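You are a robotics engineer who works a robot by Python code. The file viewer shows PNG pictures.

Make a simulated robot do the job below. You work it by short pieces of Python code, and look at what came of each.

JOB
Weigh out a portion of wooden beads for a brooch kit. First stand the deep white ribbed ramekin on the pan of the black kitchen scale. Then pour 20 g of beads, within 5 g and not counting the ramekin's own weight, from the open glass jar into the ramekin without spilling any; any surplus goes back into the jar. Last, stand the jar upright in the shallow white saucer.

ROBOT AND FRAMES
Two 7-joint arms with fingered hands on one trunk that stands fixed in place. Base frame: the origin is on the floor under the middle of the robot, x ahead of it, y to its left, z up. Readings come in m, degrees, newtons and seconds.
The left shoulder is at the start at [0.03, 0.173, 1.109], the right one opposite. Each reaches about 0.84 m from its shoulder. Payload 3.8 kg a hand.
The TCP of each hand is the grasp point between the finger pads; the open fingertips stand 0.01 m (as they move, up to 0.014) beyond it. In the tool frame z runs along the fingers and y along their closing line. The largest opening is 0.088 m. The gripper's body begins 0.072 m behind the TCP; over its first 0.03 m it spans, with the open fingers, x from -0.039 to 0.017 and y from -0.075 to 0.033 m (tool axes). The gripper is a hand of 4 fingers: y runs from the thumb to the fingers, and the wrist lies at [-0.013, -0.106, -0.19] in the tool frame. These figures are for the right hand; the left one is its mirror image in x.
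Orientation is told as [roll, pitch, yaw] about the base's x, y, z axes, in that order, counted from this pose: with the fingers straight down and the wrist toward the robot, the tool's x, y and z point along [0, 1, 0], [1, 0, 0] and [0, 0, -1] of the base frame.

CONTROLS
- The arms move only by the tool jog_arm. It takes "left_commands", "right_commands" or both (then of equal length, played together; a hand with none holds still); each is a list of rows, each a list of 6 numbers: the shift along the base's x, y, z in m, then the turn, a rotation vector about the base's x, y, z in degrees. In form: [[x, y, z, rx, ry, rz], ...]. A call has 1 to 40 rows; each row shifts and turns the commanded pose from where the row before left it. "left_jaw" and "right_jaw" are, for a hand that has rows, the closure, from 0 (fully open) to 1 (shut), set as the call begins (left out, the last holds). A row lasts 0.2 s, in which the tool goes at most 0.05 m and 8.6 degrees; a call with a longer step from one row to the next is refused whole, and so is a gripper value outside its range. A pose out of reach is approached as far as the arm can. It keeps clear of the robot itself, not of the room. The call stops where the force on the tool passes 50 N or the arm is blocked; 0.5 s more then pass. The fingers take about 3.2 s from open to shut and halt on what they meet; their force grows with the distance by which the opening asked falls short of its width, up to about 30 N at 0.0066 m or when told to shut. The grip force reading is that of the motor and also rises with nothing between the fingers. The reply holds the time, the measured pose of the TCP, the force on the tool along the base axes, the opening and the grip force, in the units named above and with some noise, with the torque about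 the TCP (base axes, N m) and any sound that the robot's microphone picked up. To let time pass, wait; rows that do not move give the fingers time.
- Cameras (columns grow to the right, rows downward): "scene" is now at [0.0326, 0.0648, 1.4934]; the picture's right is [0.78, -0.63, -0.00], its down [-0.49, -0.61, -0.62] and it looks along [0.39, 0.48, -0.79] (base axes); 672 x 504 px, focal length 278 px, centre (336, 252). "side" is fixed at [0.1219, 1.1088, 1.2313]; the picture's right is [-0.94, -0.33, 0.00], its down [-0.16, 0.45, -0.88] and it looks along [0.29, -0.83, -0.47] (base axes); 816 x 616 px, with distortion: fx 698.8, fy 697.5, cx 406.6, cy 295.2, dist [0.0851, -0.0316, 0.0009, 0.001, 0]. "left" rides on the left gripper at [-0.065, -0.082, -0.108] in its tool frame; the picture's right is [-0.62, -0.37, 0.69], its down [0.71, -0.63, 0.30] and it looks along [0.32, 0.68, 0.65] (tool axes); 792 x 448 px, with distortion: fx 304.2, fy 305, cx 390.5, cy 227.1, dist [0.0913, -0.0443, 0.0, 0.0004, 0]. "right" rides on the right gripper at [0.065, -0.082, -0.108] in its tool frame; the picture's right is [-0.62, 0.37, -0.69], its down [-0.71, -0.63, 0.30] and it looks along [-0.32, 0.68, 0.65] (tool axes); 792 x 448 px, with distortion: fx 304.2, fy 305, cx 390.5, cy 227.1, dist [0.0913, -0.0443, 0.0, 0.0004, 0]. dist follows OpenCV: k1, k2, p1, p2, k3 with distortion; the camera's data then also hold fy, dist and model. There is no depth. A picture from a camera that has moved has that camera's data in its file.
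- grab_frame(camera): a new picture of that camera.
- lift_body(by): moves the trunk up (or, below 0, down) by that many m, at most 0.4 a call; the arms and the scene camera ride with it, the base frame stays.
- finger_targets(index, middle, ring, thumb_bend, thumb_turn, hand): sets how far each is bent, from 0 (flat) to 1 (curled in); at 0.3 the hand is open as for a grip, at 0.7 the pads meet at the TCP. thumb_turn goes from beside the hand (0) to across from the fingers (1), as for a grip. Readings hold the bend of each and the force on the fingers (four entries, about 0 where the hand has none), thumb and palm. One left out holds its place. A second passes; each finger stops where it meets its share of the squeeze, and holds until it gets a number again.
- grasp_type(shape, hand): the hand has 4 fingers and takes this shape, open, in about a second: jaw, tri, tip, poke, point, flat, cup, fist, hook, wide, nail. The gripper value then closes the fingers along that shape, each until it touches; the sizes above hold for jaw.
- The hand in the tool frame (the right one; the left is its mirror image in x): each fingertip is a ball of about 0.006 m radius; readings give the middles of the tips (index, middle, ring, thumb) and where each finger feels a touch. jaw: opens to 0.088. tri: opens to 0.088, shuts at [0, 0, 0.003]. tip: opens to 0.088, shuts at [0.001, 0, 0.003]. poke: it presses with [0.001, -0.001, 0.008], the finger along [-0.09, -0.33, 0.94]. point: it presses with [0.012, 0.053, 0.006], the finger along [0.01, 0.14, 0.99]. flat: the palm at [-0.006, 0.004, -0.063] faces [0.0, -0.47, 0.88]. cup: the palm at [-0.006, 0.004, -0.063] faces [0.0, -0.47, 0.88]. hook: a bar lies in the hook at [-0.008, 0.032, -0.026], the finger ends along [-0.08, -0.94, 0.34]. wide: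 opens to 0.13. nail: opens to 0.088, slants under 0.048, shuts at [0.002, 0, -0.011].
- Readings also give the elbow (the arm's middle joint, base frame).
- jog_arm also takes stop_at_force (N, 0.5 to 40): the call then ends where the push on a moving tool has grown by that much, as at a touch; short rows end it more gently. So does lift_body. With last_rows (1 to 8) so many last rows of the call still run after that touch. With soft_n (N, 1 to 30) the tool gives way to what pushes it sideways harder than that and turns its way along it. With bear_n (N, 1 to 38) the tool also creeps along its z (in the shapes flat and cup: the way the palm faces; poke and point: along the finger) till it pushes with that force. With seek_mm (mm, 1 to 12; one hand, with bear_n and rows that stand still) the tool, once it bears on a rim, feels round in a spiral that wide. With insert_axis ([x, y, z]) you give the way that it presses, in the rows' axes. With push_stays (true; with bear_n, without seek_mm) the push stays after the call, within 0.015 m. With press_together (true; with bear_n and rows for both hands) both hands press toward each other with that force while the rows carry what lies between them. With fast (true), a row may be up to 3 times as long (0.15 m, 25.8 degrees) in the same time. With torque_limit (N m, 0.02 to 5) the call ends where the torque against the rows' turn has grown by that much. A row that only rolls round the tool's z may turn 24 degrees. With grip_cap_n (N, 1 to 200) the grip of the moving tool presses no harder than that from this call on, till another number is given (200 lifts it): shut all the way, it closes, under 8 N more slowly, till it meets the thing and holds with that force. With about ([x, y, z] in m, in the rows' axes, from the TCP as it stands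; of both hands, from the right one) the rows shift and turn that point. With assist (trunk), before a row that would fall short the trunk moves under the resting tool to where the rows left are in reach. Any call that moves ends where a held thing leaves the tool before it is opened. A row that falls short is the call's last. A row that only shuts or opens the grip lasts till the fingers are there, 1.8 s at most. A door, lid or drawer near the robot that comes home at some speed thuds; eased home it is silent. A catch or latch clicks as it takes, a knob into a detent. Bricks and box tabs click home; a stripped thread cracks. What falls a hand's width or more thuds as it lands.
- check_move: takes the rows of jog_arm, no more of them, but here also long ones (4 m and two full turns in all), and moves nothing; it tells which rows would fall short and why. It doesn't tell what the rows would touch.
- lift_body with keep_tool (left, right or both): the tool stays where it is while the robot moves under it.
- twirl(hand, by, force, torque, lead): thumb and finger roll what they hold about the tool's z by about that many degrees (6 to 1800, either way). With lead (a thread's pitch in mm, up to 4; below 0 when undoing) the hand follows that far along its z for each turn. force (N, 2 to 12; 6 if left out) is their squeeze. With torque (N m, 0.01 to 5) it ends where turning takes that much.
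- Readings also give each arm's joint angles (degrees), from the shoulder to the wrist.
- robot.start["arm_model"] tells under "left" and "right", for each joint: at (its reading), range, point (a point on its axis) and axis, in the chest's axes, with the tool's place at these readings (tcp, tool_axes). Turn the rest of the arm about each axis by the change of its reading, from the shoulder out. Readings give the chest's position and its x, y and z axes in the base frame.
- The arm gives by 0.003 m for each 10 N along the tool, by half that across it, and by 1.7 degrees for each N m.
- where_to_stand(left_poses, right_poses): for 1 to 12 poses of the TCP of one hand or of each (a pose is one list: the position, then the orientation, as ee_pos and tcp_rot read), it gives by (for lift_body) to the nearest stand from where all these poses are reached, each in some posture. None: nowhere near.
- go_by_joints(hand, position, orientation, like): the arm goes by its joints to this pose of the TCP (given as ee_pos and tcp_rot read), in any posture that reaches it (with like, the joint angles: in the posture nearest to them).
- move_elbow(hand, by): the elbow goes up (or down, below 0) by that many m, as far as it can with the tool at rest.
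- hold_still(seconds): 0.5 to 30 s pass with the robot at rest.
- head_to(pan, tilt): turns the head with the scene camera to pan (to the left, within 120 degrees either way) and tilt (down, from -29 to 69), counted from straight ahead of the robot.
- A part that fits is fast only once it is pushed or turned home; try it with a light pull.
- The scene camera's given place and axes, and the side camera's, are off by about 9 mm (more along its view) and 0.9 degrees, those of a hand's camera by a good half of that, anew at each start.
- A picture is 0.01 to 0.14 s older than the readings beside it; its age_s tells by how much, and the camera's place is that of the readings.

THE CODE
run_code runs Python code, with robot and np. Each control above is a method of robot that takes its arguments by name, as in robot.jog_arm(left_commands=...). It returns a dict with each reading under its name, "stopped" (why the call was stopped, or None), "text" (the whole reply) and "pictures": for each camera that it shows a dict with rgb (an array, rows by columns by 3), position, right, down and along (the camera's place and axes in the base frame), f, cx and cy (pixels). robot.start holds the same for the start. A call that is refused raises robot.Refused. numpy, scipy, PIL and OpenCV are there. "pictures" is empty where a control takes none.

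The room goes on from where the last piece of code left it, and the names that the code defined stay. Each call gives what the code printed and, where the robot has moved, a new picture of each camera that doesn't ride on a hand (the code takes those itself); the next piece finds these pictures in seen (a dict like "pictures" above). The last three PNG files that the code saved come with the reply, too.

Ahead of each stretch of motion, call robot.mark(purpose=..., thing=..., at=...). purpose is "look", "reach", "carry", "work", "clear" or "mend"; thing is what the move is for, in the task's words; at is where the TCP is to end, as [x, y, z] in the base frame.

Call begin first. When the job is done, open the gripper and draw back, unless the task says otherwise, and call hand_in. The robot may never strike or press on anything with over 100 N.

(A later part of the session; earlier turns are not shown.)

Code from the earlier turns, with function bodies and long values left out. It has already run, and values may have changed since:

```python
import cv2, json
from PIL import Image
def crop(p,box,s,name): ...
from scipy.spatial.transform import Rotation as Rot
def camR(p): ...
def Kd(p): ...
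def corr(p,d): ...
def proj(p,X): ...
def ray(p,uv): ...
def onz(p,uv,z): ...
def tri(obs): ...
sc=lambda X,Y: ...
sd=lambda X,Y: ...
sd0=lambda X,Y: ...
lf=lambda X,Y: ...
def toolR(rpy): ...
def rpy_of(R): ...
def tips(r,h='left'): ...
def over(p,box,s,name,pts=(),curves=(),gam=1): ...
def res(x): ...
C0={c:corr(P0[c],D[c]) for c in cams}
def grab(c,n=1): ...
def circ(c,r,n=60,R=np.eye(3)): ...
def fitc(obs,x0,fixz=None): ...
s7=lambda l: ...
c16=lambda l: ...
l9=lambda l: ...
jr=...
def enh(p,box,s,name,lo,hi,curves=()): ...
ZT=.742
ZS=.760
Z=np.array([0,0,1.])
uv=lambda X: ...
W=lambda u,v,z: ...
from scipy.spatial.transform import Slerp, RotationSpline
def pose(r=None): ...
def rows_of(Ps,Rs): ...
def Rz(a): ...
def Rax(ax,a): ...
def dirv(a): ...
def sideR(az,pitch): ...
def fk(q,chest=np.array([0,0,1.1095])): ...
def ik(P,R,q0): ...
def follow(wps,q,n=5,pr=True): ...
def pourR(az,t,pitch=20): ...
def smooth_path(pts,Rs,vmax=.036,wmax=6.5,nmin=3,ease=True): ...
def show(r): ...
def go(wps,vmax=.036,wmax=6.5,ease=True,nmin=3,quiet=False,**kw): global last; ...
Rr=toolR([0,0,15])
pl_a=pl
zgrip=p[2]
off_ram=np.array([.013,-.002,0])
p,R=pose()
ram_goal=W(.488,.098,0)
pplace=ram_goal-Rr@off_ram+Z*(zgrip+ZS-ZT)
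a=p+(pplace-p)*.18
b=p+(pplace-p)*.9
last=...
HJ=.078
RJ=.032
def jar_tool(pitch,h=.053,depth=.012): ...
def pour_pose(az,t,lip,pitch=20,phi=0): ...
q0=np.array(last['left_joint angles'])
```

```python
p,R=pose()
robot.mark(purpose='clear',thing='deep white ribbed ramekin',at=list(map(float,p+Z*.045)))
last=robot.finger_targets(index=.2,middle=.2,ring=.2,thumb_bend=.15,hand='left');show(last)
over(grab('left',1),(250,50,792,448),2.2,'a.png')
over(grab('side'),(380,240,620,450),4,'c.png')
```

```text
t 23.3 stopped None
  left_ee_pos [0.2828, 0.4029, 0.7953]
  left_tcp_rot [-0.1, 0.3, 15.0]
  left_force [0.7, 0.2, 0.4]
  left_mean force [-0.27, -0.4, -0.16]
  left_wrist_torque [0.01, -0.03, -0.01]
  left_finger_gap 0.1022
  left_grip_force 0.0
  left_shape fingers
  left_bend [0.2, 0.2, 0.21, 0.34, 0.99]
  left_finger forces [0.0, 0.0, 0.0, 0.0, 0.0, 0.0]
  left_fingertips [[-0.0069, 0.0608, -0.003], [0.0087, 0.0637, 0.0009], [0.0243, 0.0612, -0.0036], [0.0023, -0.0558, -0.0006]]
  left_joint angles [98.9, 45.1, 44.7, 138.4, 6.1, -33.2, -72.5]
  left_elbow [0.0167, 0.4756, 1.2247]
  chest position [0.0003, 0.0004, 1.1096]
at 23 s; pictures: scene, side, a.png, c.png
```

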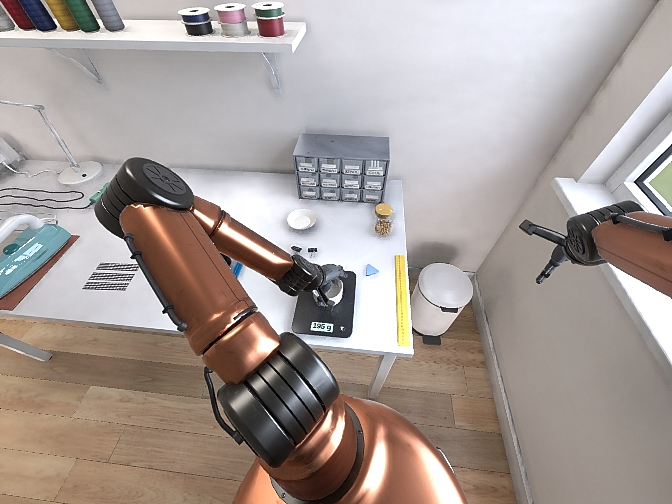

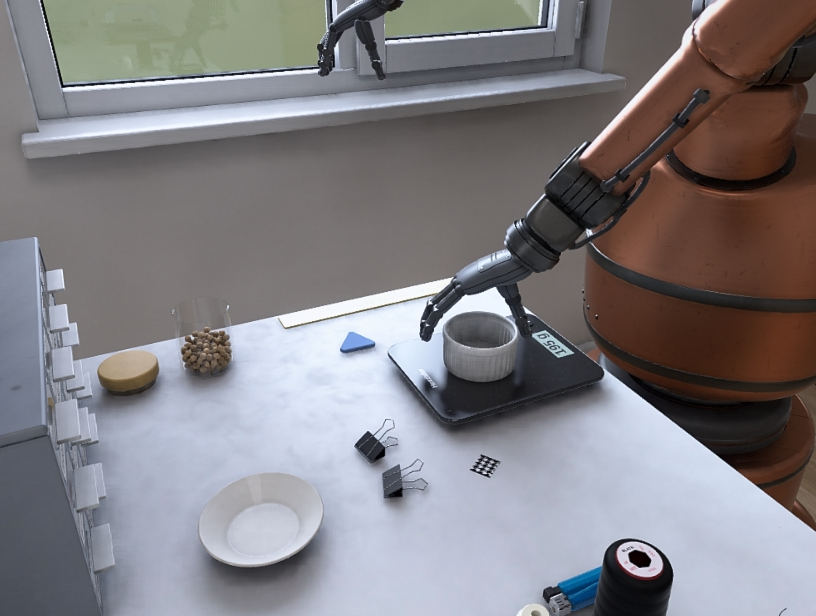

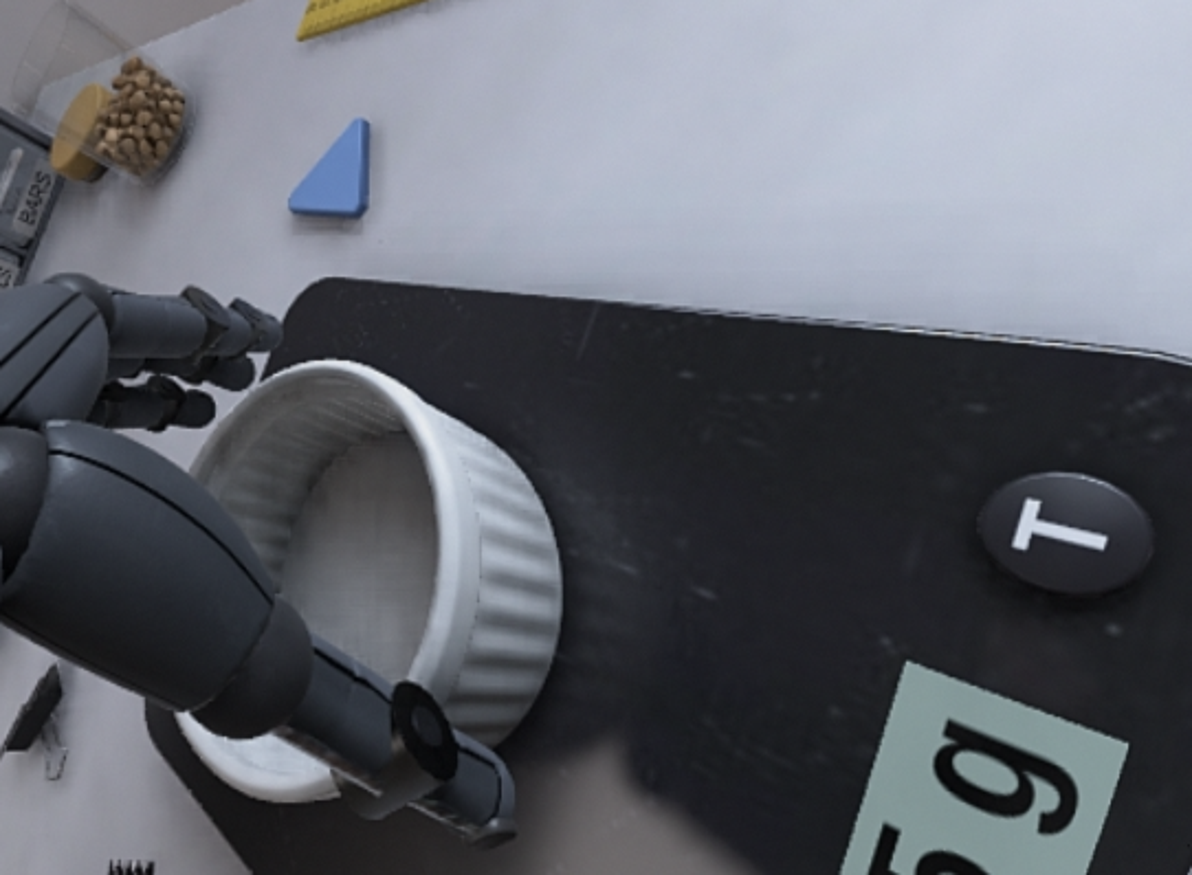

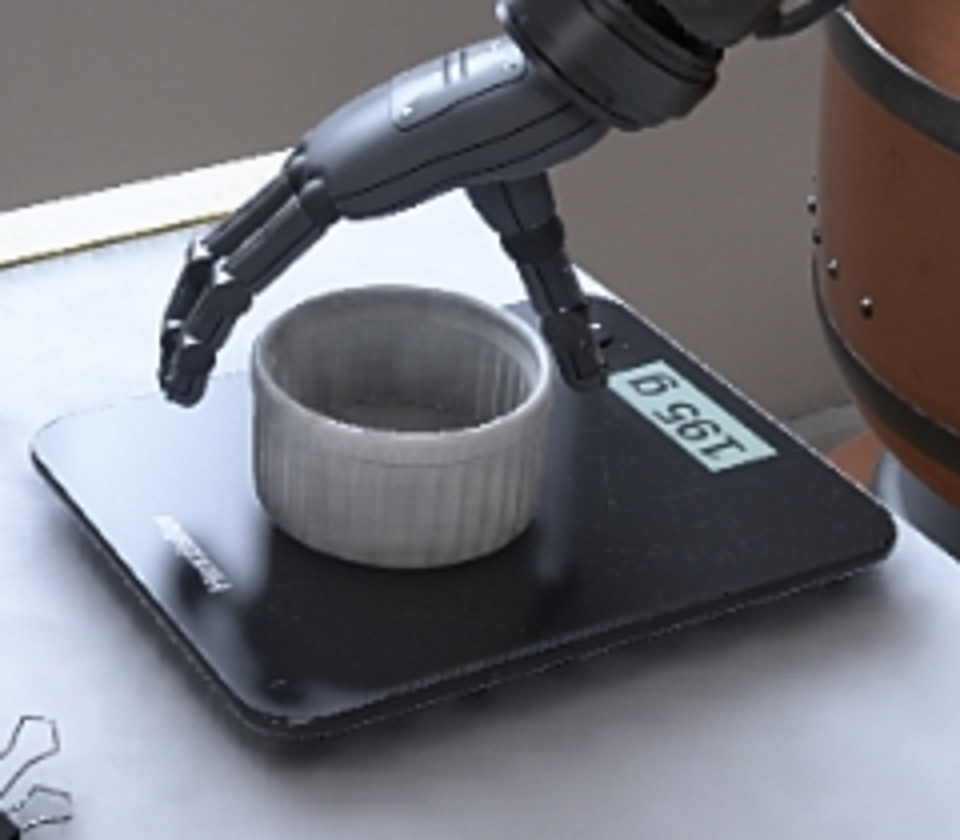

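```python
pl_ram=grab('left',1)
jarc=np.array([.6008,.5022,0])
AZG=-5;PIT=20
Rg=sideR(AZG,PIT)
pj=jarc+dirv(AZG)*.012+Z*(ZT+.053)
pre=pj-dirv(AZG)*.062+Z*.022
p,R=pose()
sl=Slerp([0,1],Rot.from_matrix([R,Rg]))
up=p+Z*.04
wps=[(up,R),(W(.55,.06,.885),sl(.25).as_matrix()),(W(.69,0,.86),sl(.8).as_matrix()),(pre,Rg)]
Ps,Rs=smooth_path([p]+[w[0] for w in wps],[R]+[w[1] for w in wps])
def dcyl(X,c,r,zt):
    dr=max(0,np.linalg.norm(X[:2]-c[:2])-r);dz=max(0,X[2]-zt);return np.hypot(dr,dz)
HP=[([.013,-.106,-.19],.05),([.013,-.064,-.134],.04),([.025,-.03,-.10],.018),([.028,.01,-.075],.012),([0,-.055,0],.007),([.024,.06,0],.007),([-.007,.06,0],.007),([-.065,-.082,-.108],.02)]
def clear(Ps,Rs,c,r,zt): return [round(min(dcyl(P+R@np.array(h),c,r,zt)-rr for h,rr in HP),3) for P,R in zip(Ps,Rs)]
cl=clear(Ps,Rs,ram_goal,.044,.806);print(np.array(cl));print(np.array(clear(Ps,Rs,jarc,.033,.82)))
rows=rows_of(Ps,Rs)
ck=robot.check_move(left_commands=rows);print(ck['text'])
if 'every row is in reach' in ck['text'] and min(cl[3:])>.02:
    robot.mark(purpose='reach',thing='open glass jar',at=list(map(float,pj)))
    last=robot.jog_arm(left_commands=rows)
    if not last['stopped']: last=robot.grasp_type(shape='jaw',hand='left')
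    show(last)
    pl=grab('left',3);ps=grab('side',3)
    over(pl,(250,50,792,448),2.4,'a.png',curves=[circ(jarc+Z*.82,.032,30),circ(jarc+Z*ZT,.032,30)])
    over(ps,(380,240,620,450),4,'c.png')
```

```text
[0.002 0.002 0.018 0.044 0.055 0.062 0.064 0.063 0.062 0.066 0.074 0.086 0.1   0.092 0.083 0.076 0.062 0.04  0.029 0.025]
[0.233 0.233 0.233 0.226 0.212 0.198 0.185 0.172 0.159 0.146 0.134 0.123 0.111 0.1   0.088 0.077 0.062 0.047 0.039 0.034]
every row is in reach
left fingertips at the last pose, as now bent (base frame): [[0.554, 0.567, 0.822], [0.553, 0.57, 0.806], [0.543, 0.568, 0.793], [0.544, 0.45, 0.813]]
t 28.5 stopped None
  left_ee_pos [0.5505, 0.5064, 0.8161]
  left_tcp_rot [-70.0, 0.1, 85.3]
  left_force [-0.3, -0.5, 0.2]
  left_wrist_torque [-0.02, -0.01, 0.03]
  left_finger_gap 0.0876
  left_grip_force 0.0
  left_shape jaw
  left_bend [0.3, 0.3, 0.29, 0.26, 0.97]
  left_finger forces [0.0, 0.1, 0.1, 0.1, 0.0, 0.0]
  left_fingertips [[-0.0057, 0.0492, 0.0011], [0.0093, 0.0501, 0.0022], [0.0226, 0.0512, 0.0008], [-0.0001, -0.0514, 0.0017]]
  left_joint angles [90.1, 104.8, 79.7, 94.3, -19.0, -43.6, -20.4]
  left_elbow [0.0662, 0.4337, 0.9212]
  chest position [-0.0001, 0.0012, 1.1095]
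at 28 s; pictures: scene, side, a.png, c.png
```

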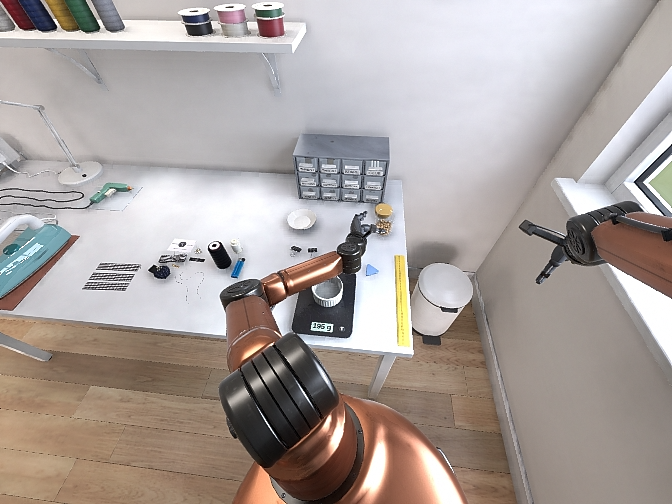

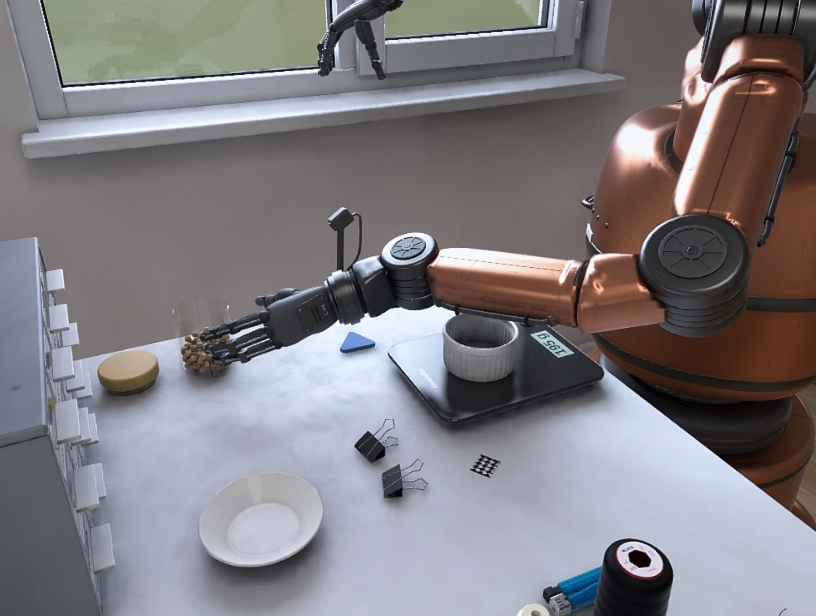

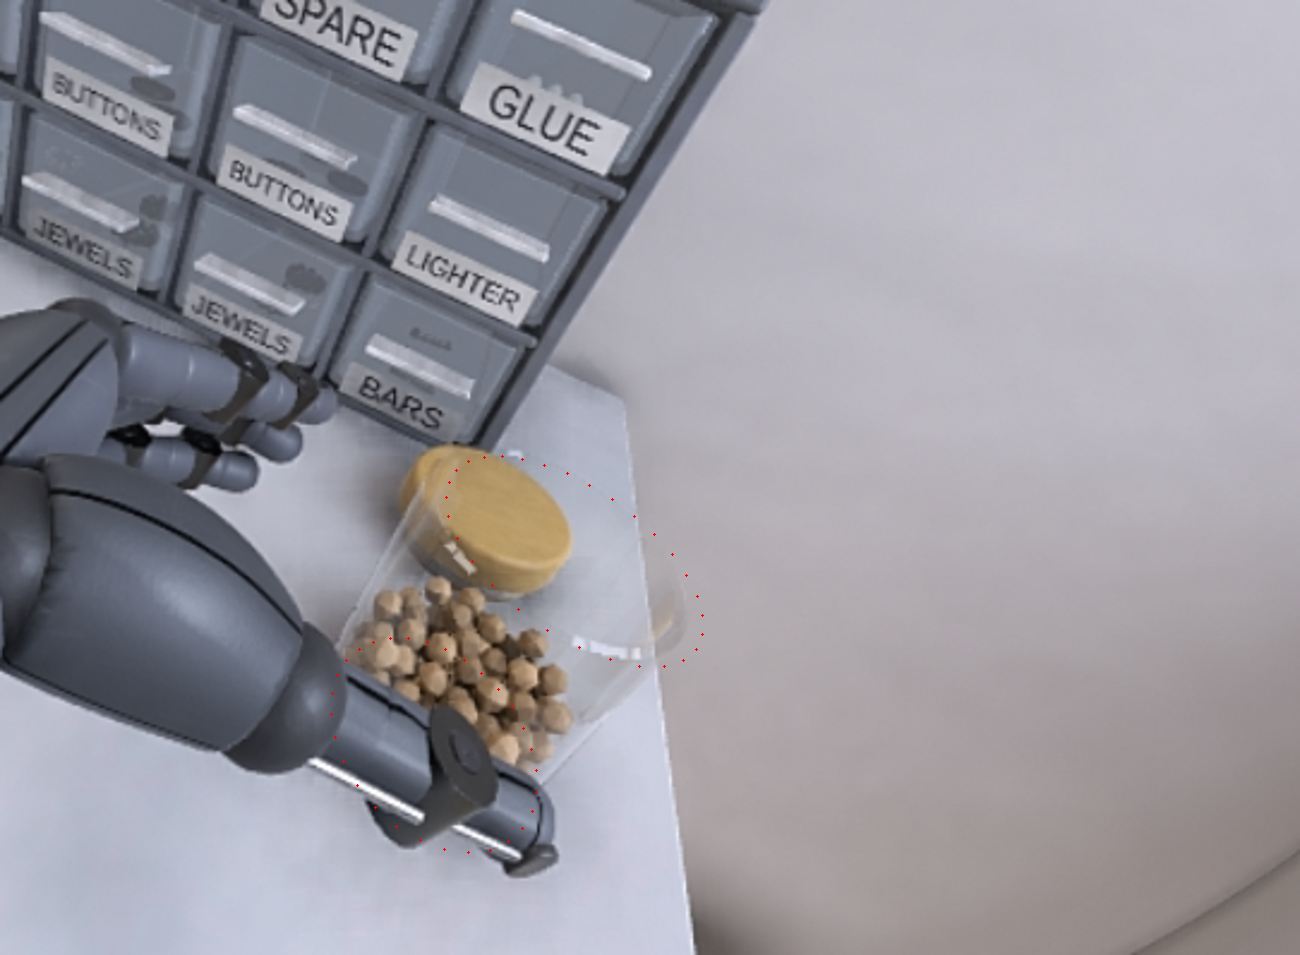

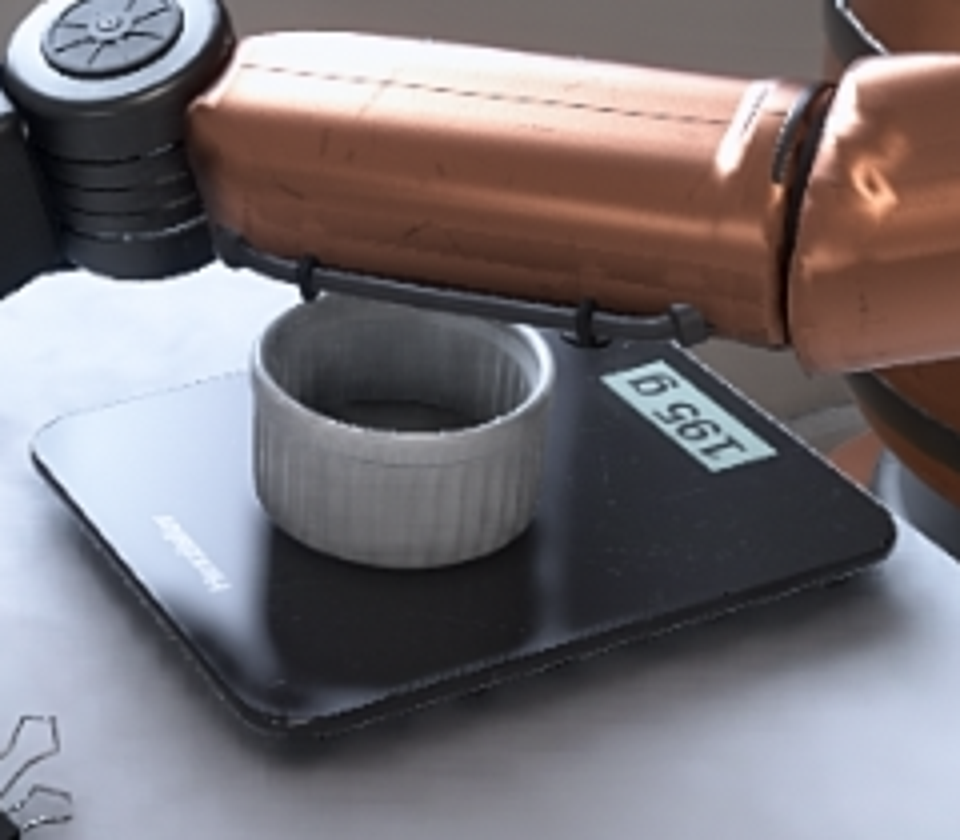

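```python
pl_j=pl
obs=[(pl_j,[(250+X/2.4,50+Y/2.4) for X,Y in [(430,492),(445,462),(512,451),(600,484),(660,540),(690,610),(672,650),(630,660),(575,646),(465,575),(440,540)]]),
(pl_a,[(400+X/5,20+Y/5) for X,Y in [(138,520),(160,415),(362,152),(570,74),(650,88),(700,135),(718,240),(695,355),(170,605)]]),
(C0['side'],s7([(80,185),(160,110),(290,72),(410,92),(486,150)]))]
print('jar',fitc(obs,jr)); print('jar hand only',fitc(obs[:2],jr))
for o in obs: print(fitc([o],jr,fixz=.82))
obs=[(pl_ram,[(250+X/2.2,50+Y/2.2) for X,Y in [(330,360),(395,380),(445,440),(464,540),(450,640),(280,802),(210,775),(178,715),(200,455),(250,395)]]),
(ps,[(380+X/4,240+Y/4) for X,Y in [(250,362),(275,318),(555,365),(535,325),(520,415),(420,445),(320,428),(268,395)]])]
x,e=fitc(obs,[.276,.414,.805,.044]);print('ram',x,e,uv(x[:3]))
for o in obs: print(fitc([o],x,fixz=.805))
for n,u in dict(T=(1065,533),d_fr=(906,662),d_nr=(1129,743)).items():
    print(n,onz(pl_ram,(250+u[0]/2.2,50+u[1]/2.2),.7616 if n=='T' else .76))
```

```text
jar (array([0.5975, 0.5037, 0.8216, 0.033 ]), np.float64(0.0012070840988395817))
jar hand only (array([0.5959, 0.5034, 0.8225, 0.0327]), np.float64(0.001060761259925725))
(array([0.5992, 0.5054, 0.82  , 0.0336]), np.float64(0.0011623794425411197))
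(array([0.6003, 0.5032, 0.82  , 0.033 ]), np.float64(0.0004908848012637893))
(array([0.6005, 0.5012, 0.82  , 0.0329]), np.float64(0.001236529244318746))
ram [0.2771 0.4129 0.805  0.0448] 0.0008676418599049817 [0.4879 0.096  0.805 ]
(array([0.2773, 0.4129, 0.805 , 0.0447]), np.float64(0.0005255425862308599))
(array([0.2771, 0.4127, 0.805 , 0.0451]), np.float64(0.001088951897593862))
T [0.2412 0.3035 0.7616]
d_fr [0.2319 0.3298 0.76  ]
d_nr [0.2153 0.3126 0.76  ]
at 28 s; pictures: none, as the robot has not moved
```

```python
jarc=np.array([.5995,.504,0]); ramS=np.array([.2772,.4129,0]); ZR=.806
pj=jarc+dirv(AZG)*.012+Z*(ZT+.053)
robot.mark(purpose='reach',thing='open glass jar',at=list(map(float,pj)))
last=robot.move_elbow(hand='left',by=.09);print(last['left_elbow'],last['stopped'])
go([(pj-dirv(AZG)*.022+Z*.003,Rg),(pj,Rg)],vmax=.018)
pl=grab('left',2)
over(pl,(250,130,620,448),3,'a.png',curves=[circ(jarc+Z*.82,.032,30),circ(jarc+Z*ZT,.032,30)])
over(grab('side'),(100,230,340,410),4.5,'c.png')
```

```text
[0.0957, 0.4727, 1.0053] None
t 31.1 stopped None
  left_ee_pos [0.6112, 0.5022, 0.7942]
  left_tcp_rot [-70.0, 0.1, 85.3]
  left_force [0.5, 0.5, 0.3]
  left_wrist_torque [0.0, 0.02, -0.01]
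  left_finger_gap 0.0829
  left_grip_force 0.1
  left_shape jaw
  left_bend [0.31, 0.3, 0.3, 0.29, 0.97]
  left_finger forces [0.1, 0.0, 0.1, 0.0, 0.1, 0.0]
  left_fingertips [[-0.0051, 0.049, 0.0035], [0.0093, 0.0501, 0.0022], [0.0226, 0.0512, 0.0008], [-0.0005, -0.0503, 0.0006]]
  left_joint angles [72.3, 90.4, 59.8, 78.1, -18.7, -46.4, 9.1]
  left_elbow [0.1568, 0.4455, 0.9889]
  chest position [0.0012, -0.0003, 1.1084]
at 31 s; pictures: scene, side, a.png, c.png
```

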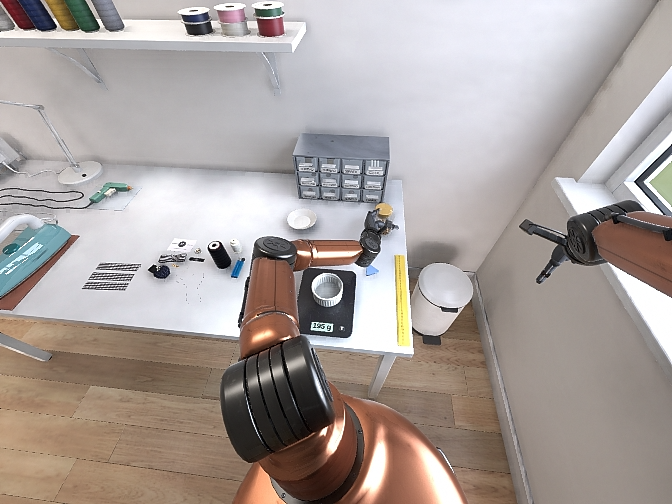

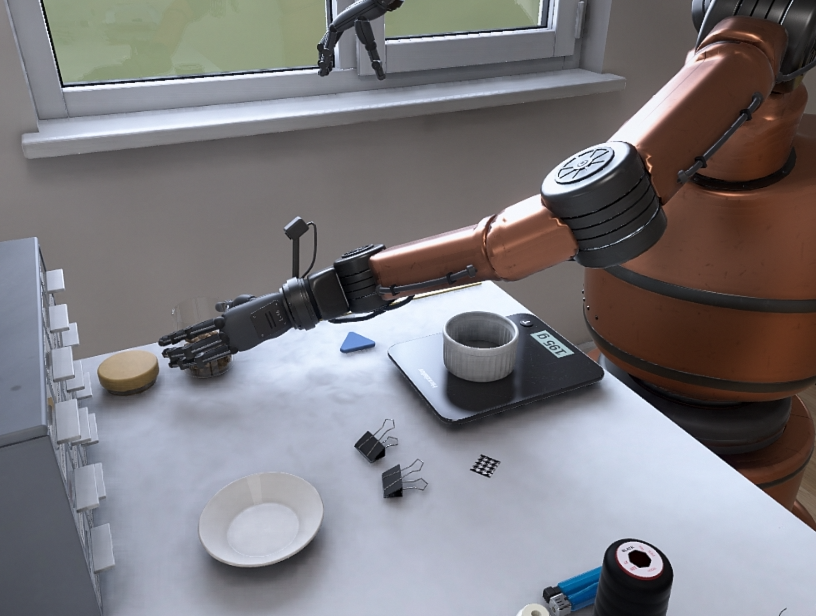

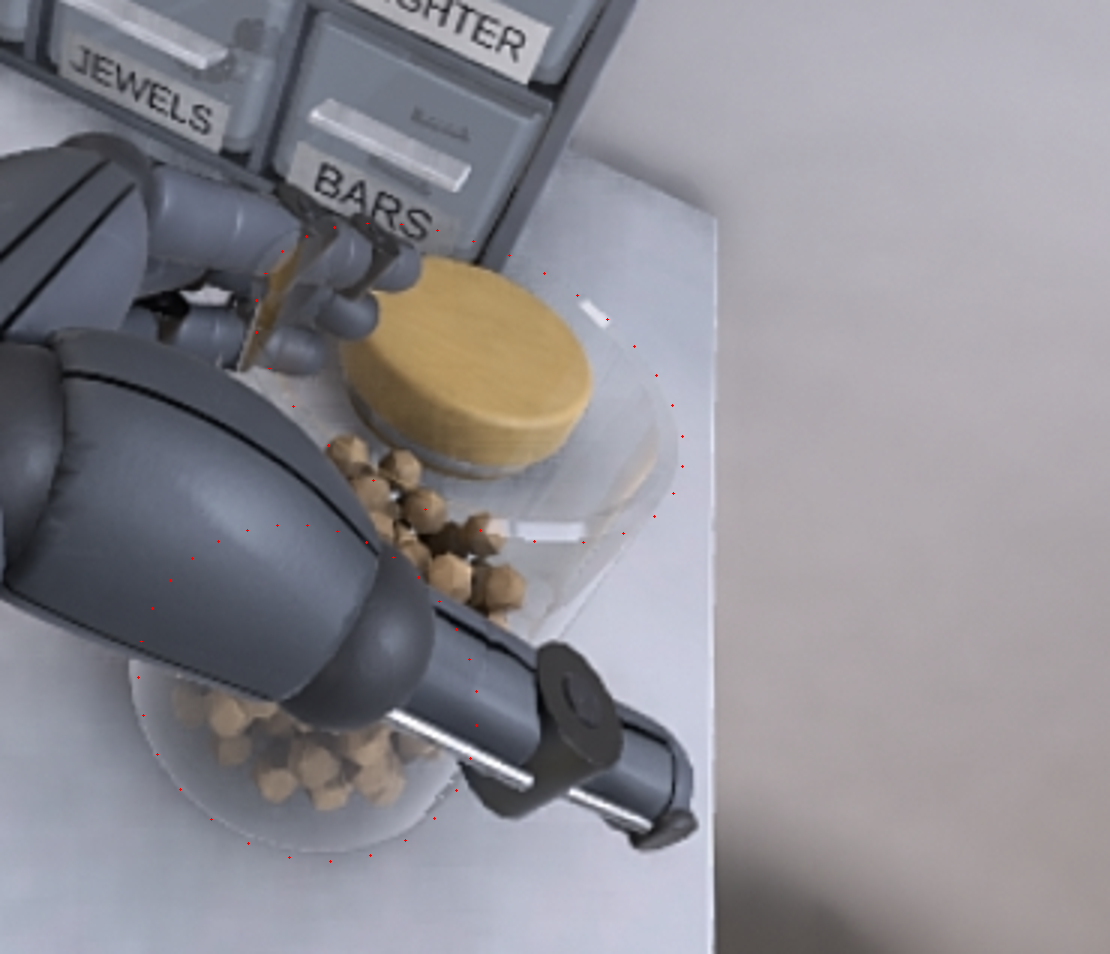

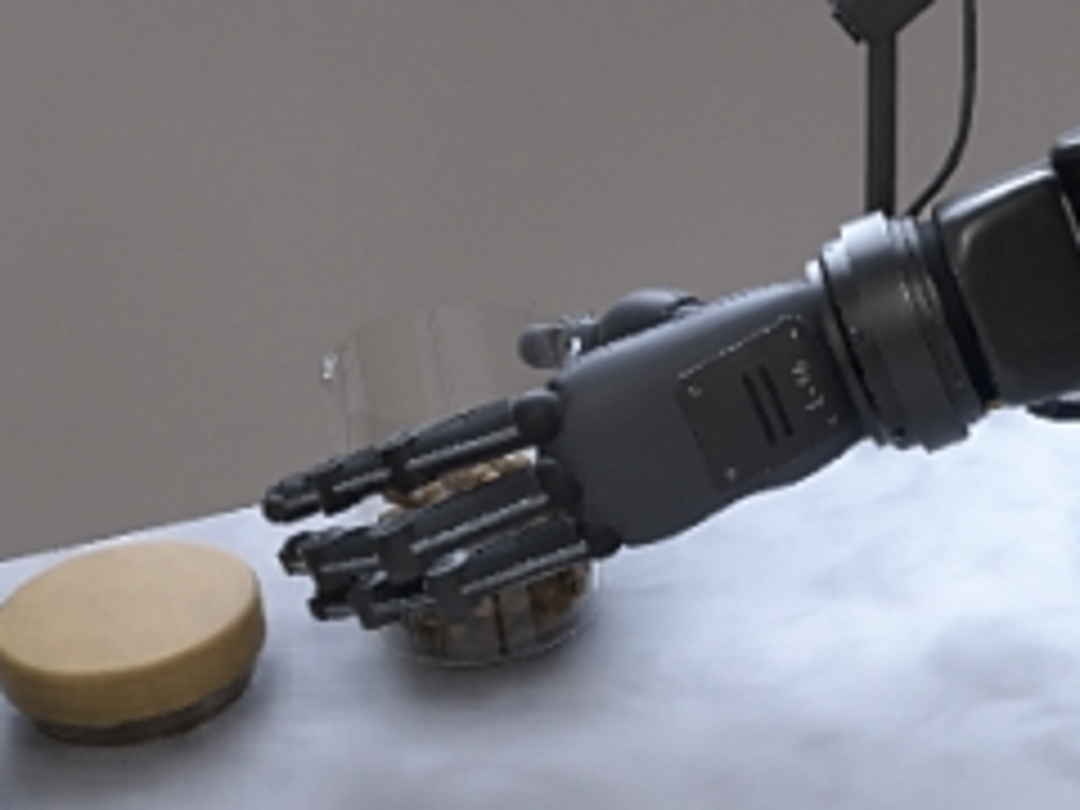

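```python
pl_j0=pl
last=robot.jog_arm(left_commands=[[0]*6],left_jaw=1,grip_cap_n=20);show(last)
pl=grab('left',2)
over(pl,(250,130,620,448),3,'a.png',curves=[circ(jarc+Z*.82,.032,30),circ(jarc+Z*ZT,.032,30)])
over(grab('side'),(100,230,340,410),4.5,'c.png')
```

```text
t 33.4 stopped None
  left_ee_pos [0.6106, 0.5035, 0.7943]
  left_tcp_rot [-70.0, 0.0, 84.9]
  left_force [0.8, 0.6, 1.0]
  left_mean force [0.15, -0.43, 0.16]
  left_wrist_torque [0.07, -0.01, 0.01]
  left_finger_gap 0.0629
  left_grip_force 20.8
  left_shape jaw
  left_bend [0.41, 0.46, 0.45, 0.43, 0.98]
  left_finger forces [7.7, 8.3, 4.0, 0.0, 20.3, 0.0]
  left_fingertips [[-0.0038, 0.0361, 0.0055], [0.0091, 0.0314, 0.0032], [0.0235, 0.0342, -0.0005], [-0.0008, -0.0366, 0.0033]]
  left_touch [[-0.0062, 0.0305, -0.0185], [0.0103, 0.0285, 0.0018], [0.023, 0.0314, 0.0], [-0.0008, -0.0331, -0.0009]]
  left_joint angles [72.4, 90.2, 59.8, 78.1, -19.0, -45.9, 9.2]
  left_elbow [0.1604, 0.4469, 0.9911]
  chest position [0.0012, -0.0004, 1.1084]
at 33 s; pictures: scene, side, a.png, c.png
```

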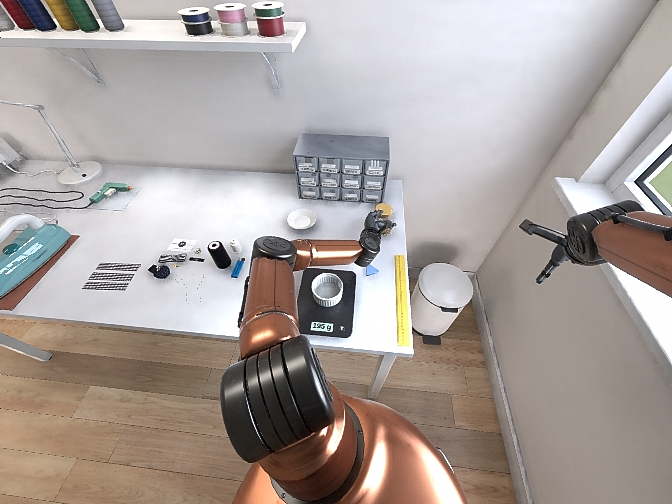

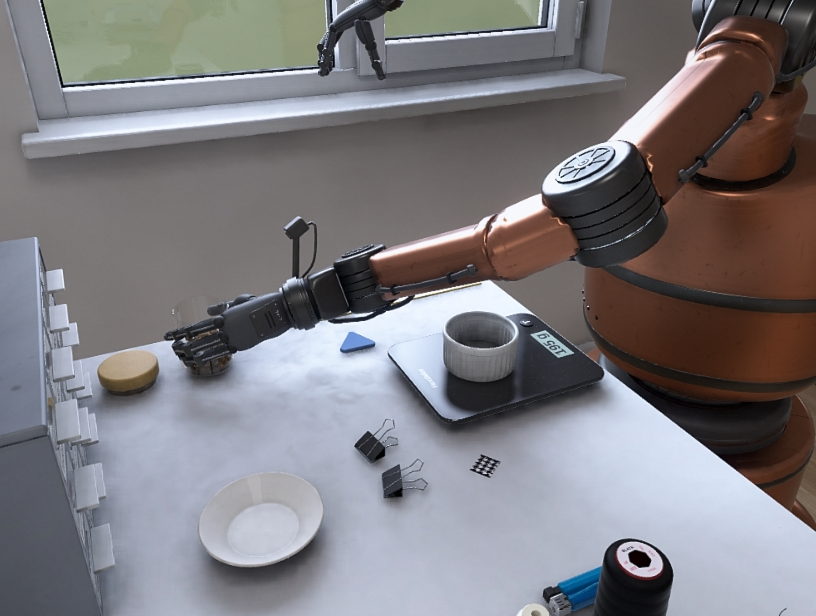

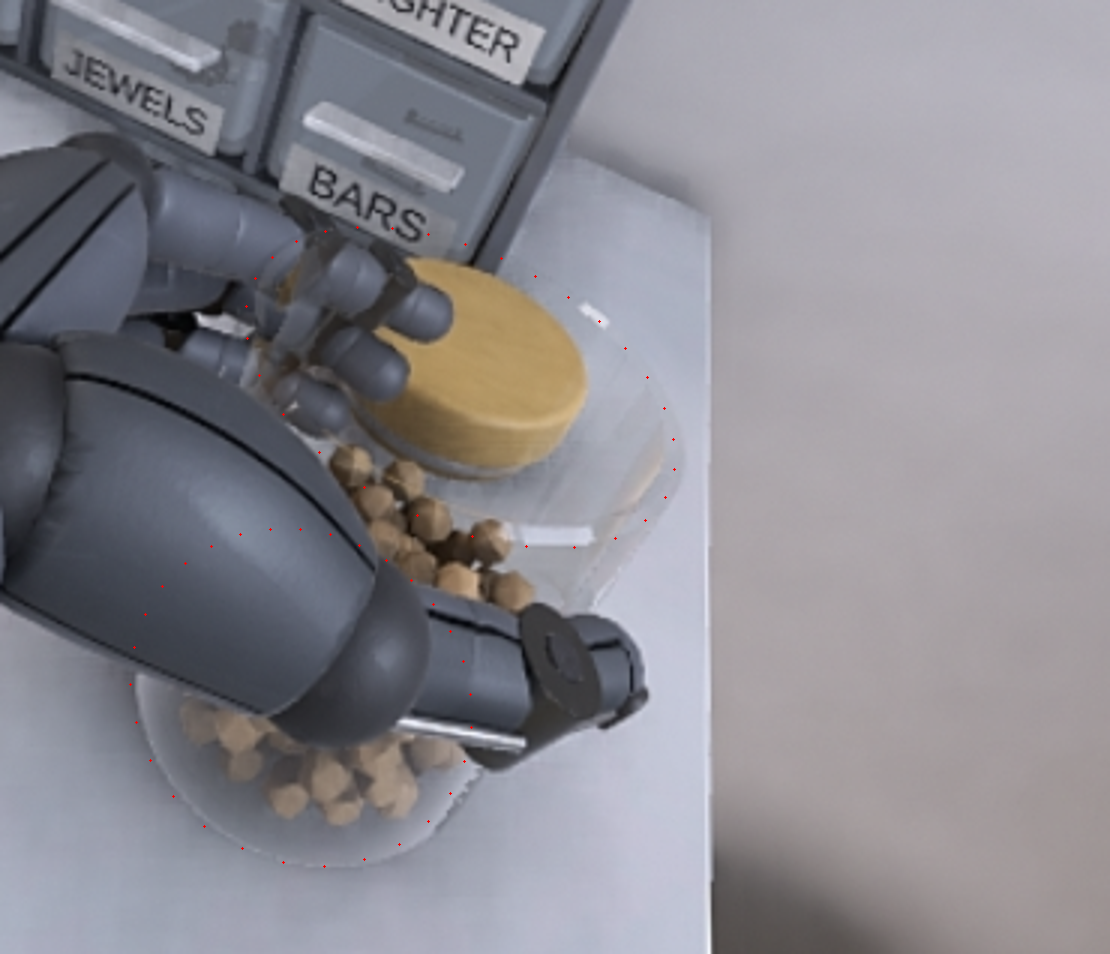

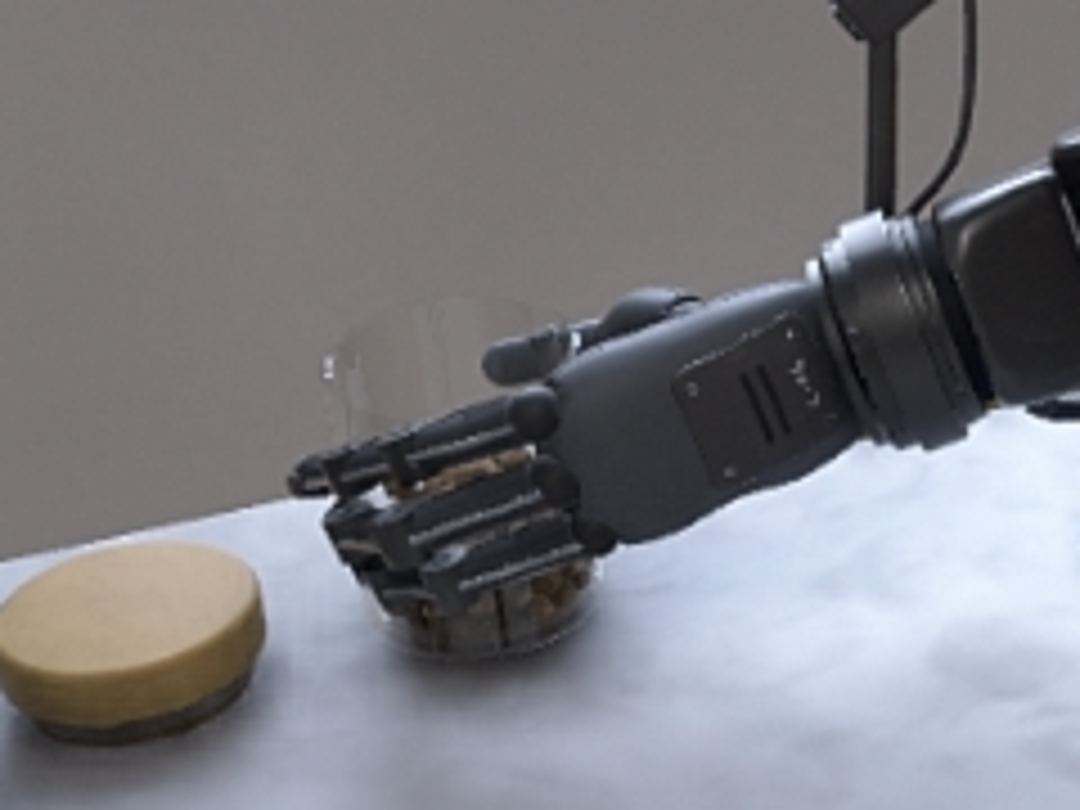

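```python
p,R=pose(); pl_grip=pl
jb_t=R.T@(np.array([.5995,.5025,ZT])-p); ja_t=R.T@Z; HJ=.079
Rup0=R.copy(); pgrip=p.copy()
f_t=R.T@dirv(AZG)
lip_t=jb_t+ja_t*HJ+f_t*RJ
print(jb_t,ja_t,lip_t)
def jarR(az,t): return Rax(np.cross(Z,dirv(az)),t)@Rz(az-AZG)@Rup0
AZP=-92
def lip_at(t):
    s=np.interp(t,[45,60,70,90,110],[-.028,-.02,-.016,-.014,-.014])
    h=max(0,(s+.044)*np.tan(np.radians(90-t)))+np.interp(t,[45,65,90,110],[.014,.008,.008,.008])
    return ramS+dirv(AZP)*s+Z*(ZR+h)
def ppose(t):
    R=jarR(AZP,t); return lip_at(t)-R@lip_t,R
def jar_pts(P,R):
    B=np.array([f_t,np.cross(ja_t,f_t),ja_t]).T
    return np.vstack([circ(jb_t+ja_t*h,RJ,24,B) for h in np.linspace(0,HJ,17)])@R.T+P
def jar_curves(P,R):
    B=np.array([f_t,np.cross(ja_t,f_t),ja_t]).T
    return [circ(jb_t+ja_t*h,RJ,30,B)@R.T+P for h in (0,HJ)]
tilt=lambda R:np.degrees(np.arccos(np.clip((R@ja_t)[2],-1,1)))
P45,R45=ppose(45);print(uv(P45))
wps=[(p+Z*.035,R),(W(.74,0,.875),jarR(-28,3)),(W(.61,.14,.88),jarR(-75,25)),(P45,R45)]
Ps,Rs=smooth_path([p]+[w[0] for w in wps],[R]+[w[1] for w in wps],vmax=.026,wmax=5.5)
print(len(Ps),np.round([tilt(r) for r in Rs]))
print(np.array(clear(Ps,Rs,ramS,.044,ZR)))
print(np.round([min(dcyl(X,ramS,.044,ZR) for X in jar_pts(a,b)) for a,b in zip(Ps,Rs)],3))
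print(np.round([jar_pts(a,b)[:,2].min() for a,b in zip(Ps,Rs)],3))
rows=rows_of(Ps,Rs)
more=[ppose(t) for t in (45,60,70,80,90,100,105,110)]
print(robot.check_move(left_commands=rows+rows_of([m[0] for m in more],[m[1] for m in more]))['text'])
```

```text
[ 0.0529 -0.002   0.0076] [-0.9397  0.     -0.342 ] [-0.0323 -0.0019  0.0106]
[0.5345 0.1366 0.832 ]
24 [ 0.  0.  0.  0.  1.  1.  2.  3.  4.  5.  7.  9. 11. 14. 16. 19. 22. 25. 28. 32. 36. 41. 44. 45.]
[0.056 0.059 0.068 0.077 0.076 0.079 0.086 0.095 0.105 0.119 0.127 0.119 0.106 0.096 0.09  0.087 0.086 0.088 0.085 0.076 0.064 0.051 0.042 0.039]
[0.259 0.259 0.259 0.253 0.236 0.22  0.203 0.187 0.17  0.154 0.138 0.124 0.112 0.102 0.094 0.088 0.084 0.082 0.077 0.064 0.048 0.029 0.016 0.01 ]
[0.742 0.75  0.767 0.79  0.804 0.812 0.818 0.822 0.822 0.823 0.823 0.823 0.823 0.823 0.823 0.823 0.824 0.824 0.821 0.813 0.802 0.791 0.784 0.78 ]
every row is in reach
left fingertips at the last pose, as now bent (base frame): [[0.317, 0.443, 0.836], [0.313, 0.451, 0.846], [0.315, 0.46, 0.857], [0.245, 0.446, 0.839]]
at 33 s; pictures: scene, side
```

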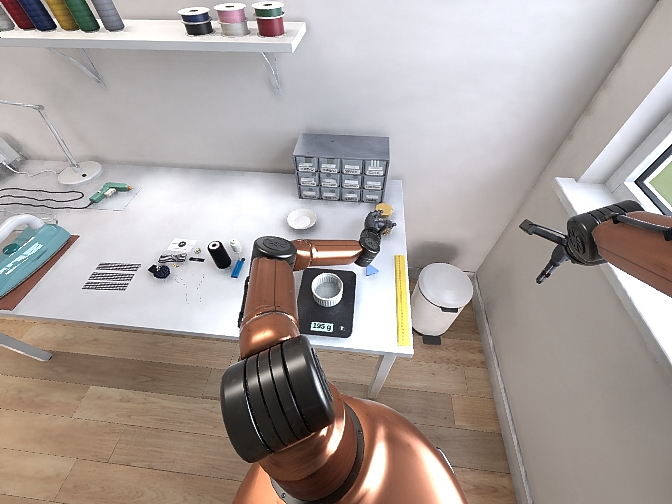

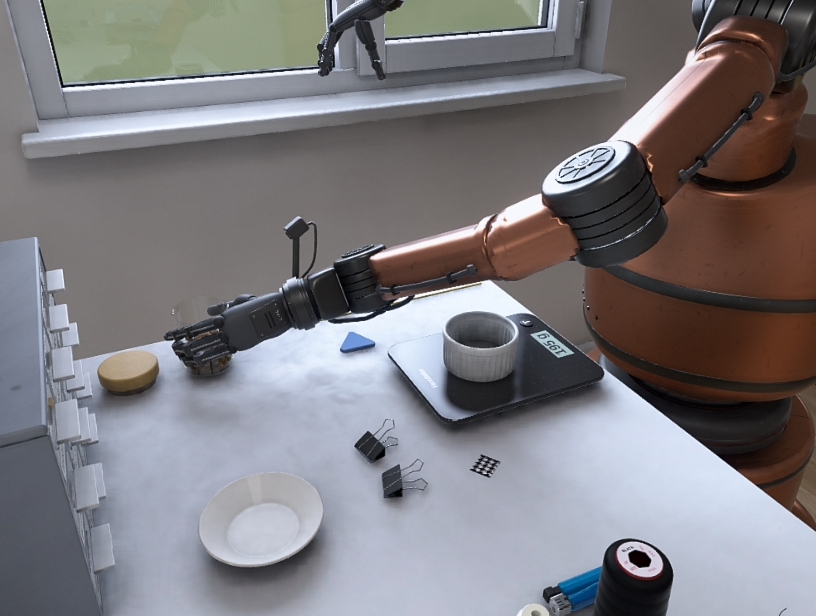

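```python
robot.mark(purpose='carry',thing='open glass jar',at=list(map(float,P45)))
last=robot.jog_arm(left_commands=rows);show(last)
DISP=np.array([[0.1885,0.3708,0.76],[0.2312,0.3283,0.76],[0.2143,0.3105,0.76],[0.1712,0.3535,0.76]])
def disp(p):
    H=cv2.getPerspectiveTransform((proj(p,DISP)-.5).astype(np.float32),np.float32([[20,15],[260,15],[260,115],[20,115]]))
    return Image.fromarray(cv2.warpPerspective(p['rgb'],H,(280,130),flags=cv2.INTER_CUBIC))
def look(ov=False):
    global pl,ps,pc
    pl=grab('left');ps=grab('side');pc=grab('scene');P,R=pose()
    cv=(jar_curves(P,R)+[circ(ramS+Z*ZR,.044)]) if ov else []
    over(pl,(260,140,640,448),3,'a.png',curves=cv,gam=.8)
    im=Image.new('RGB',(1400,720))
    im.paste(over(ps,(400,250,600,430),4,None,curves=cv,gam=.8),(0,0));im.paste(over(pc,(290,255,365,328),8,None,curves=cv),(800,0))
    im.paste(disp(ps),(810,588));im.paste(disp(pc),(1110,588));im.save('b.png')
    L_=P+R@lip_t
    print('tilt %.1f lip s %.4f lat %.4f h %.4f clear %.4f'%(tilt(R),(L_-ramS)@dirv(AZP),(L_-ramS)@dirv(AZP+90),L_[2]-ZR,min(dcyl(X,ramS,.044,ZR) for X in jar_pts(P,R))))
look(True)
```

```text
t 38.4 stopped None
  left_ee_pos [0.2822, 0.4739, 0.8316]
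  left_tcp_rot [-25.1, 0.2, -2.1]
  left_force [0.2, -0.5, -3.2]
  left_wrist_torque [-0.04, 0.0, -0.04]
  left_finger_gap 0.0638
  left_grip_force 19.9
  left_shape jaw
  left_bend [0.39, 0.46, 0.45, 0.42, 0.99]
  left_finger forces [9.0, 7.6, 4.3, 0.0, 20.9, 0.1]
  left_fingertips [[-0.0057, 0.0381, 0.0054], [0.0088, 0.0322, 0.0041], [0.0235, 0.0342, -0.0005], [-0.0001, -0.0379, 0.0029]]
  left_touch [[-0.007, 0.0299, -0.0222], [0.0087, 0.0287, 0.0011], [0.0224, 0.0298, 0.0014], [-0.0002, -0.0336, -0.0004]]
  left_joint angles [118.8, 73.0, 81.1, 104.3, -53.9, 46.0, -28.4]
  left_elbow [-0.0894, 0.4737, 1.0915]
  chest position [0.0012, -0.0001, 1.1081]
tilt 44.9 lip s -0.0274 lat 0.0009 h 0.0297 clear 0.0094
at 39 s; pictures: scene, side, a.png, b.png
```

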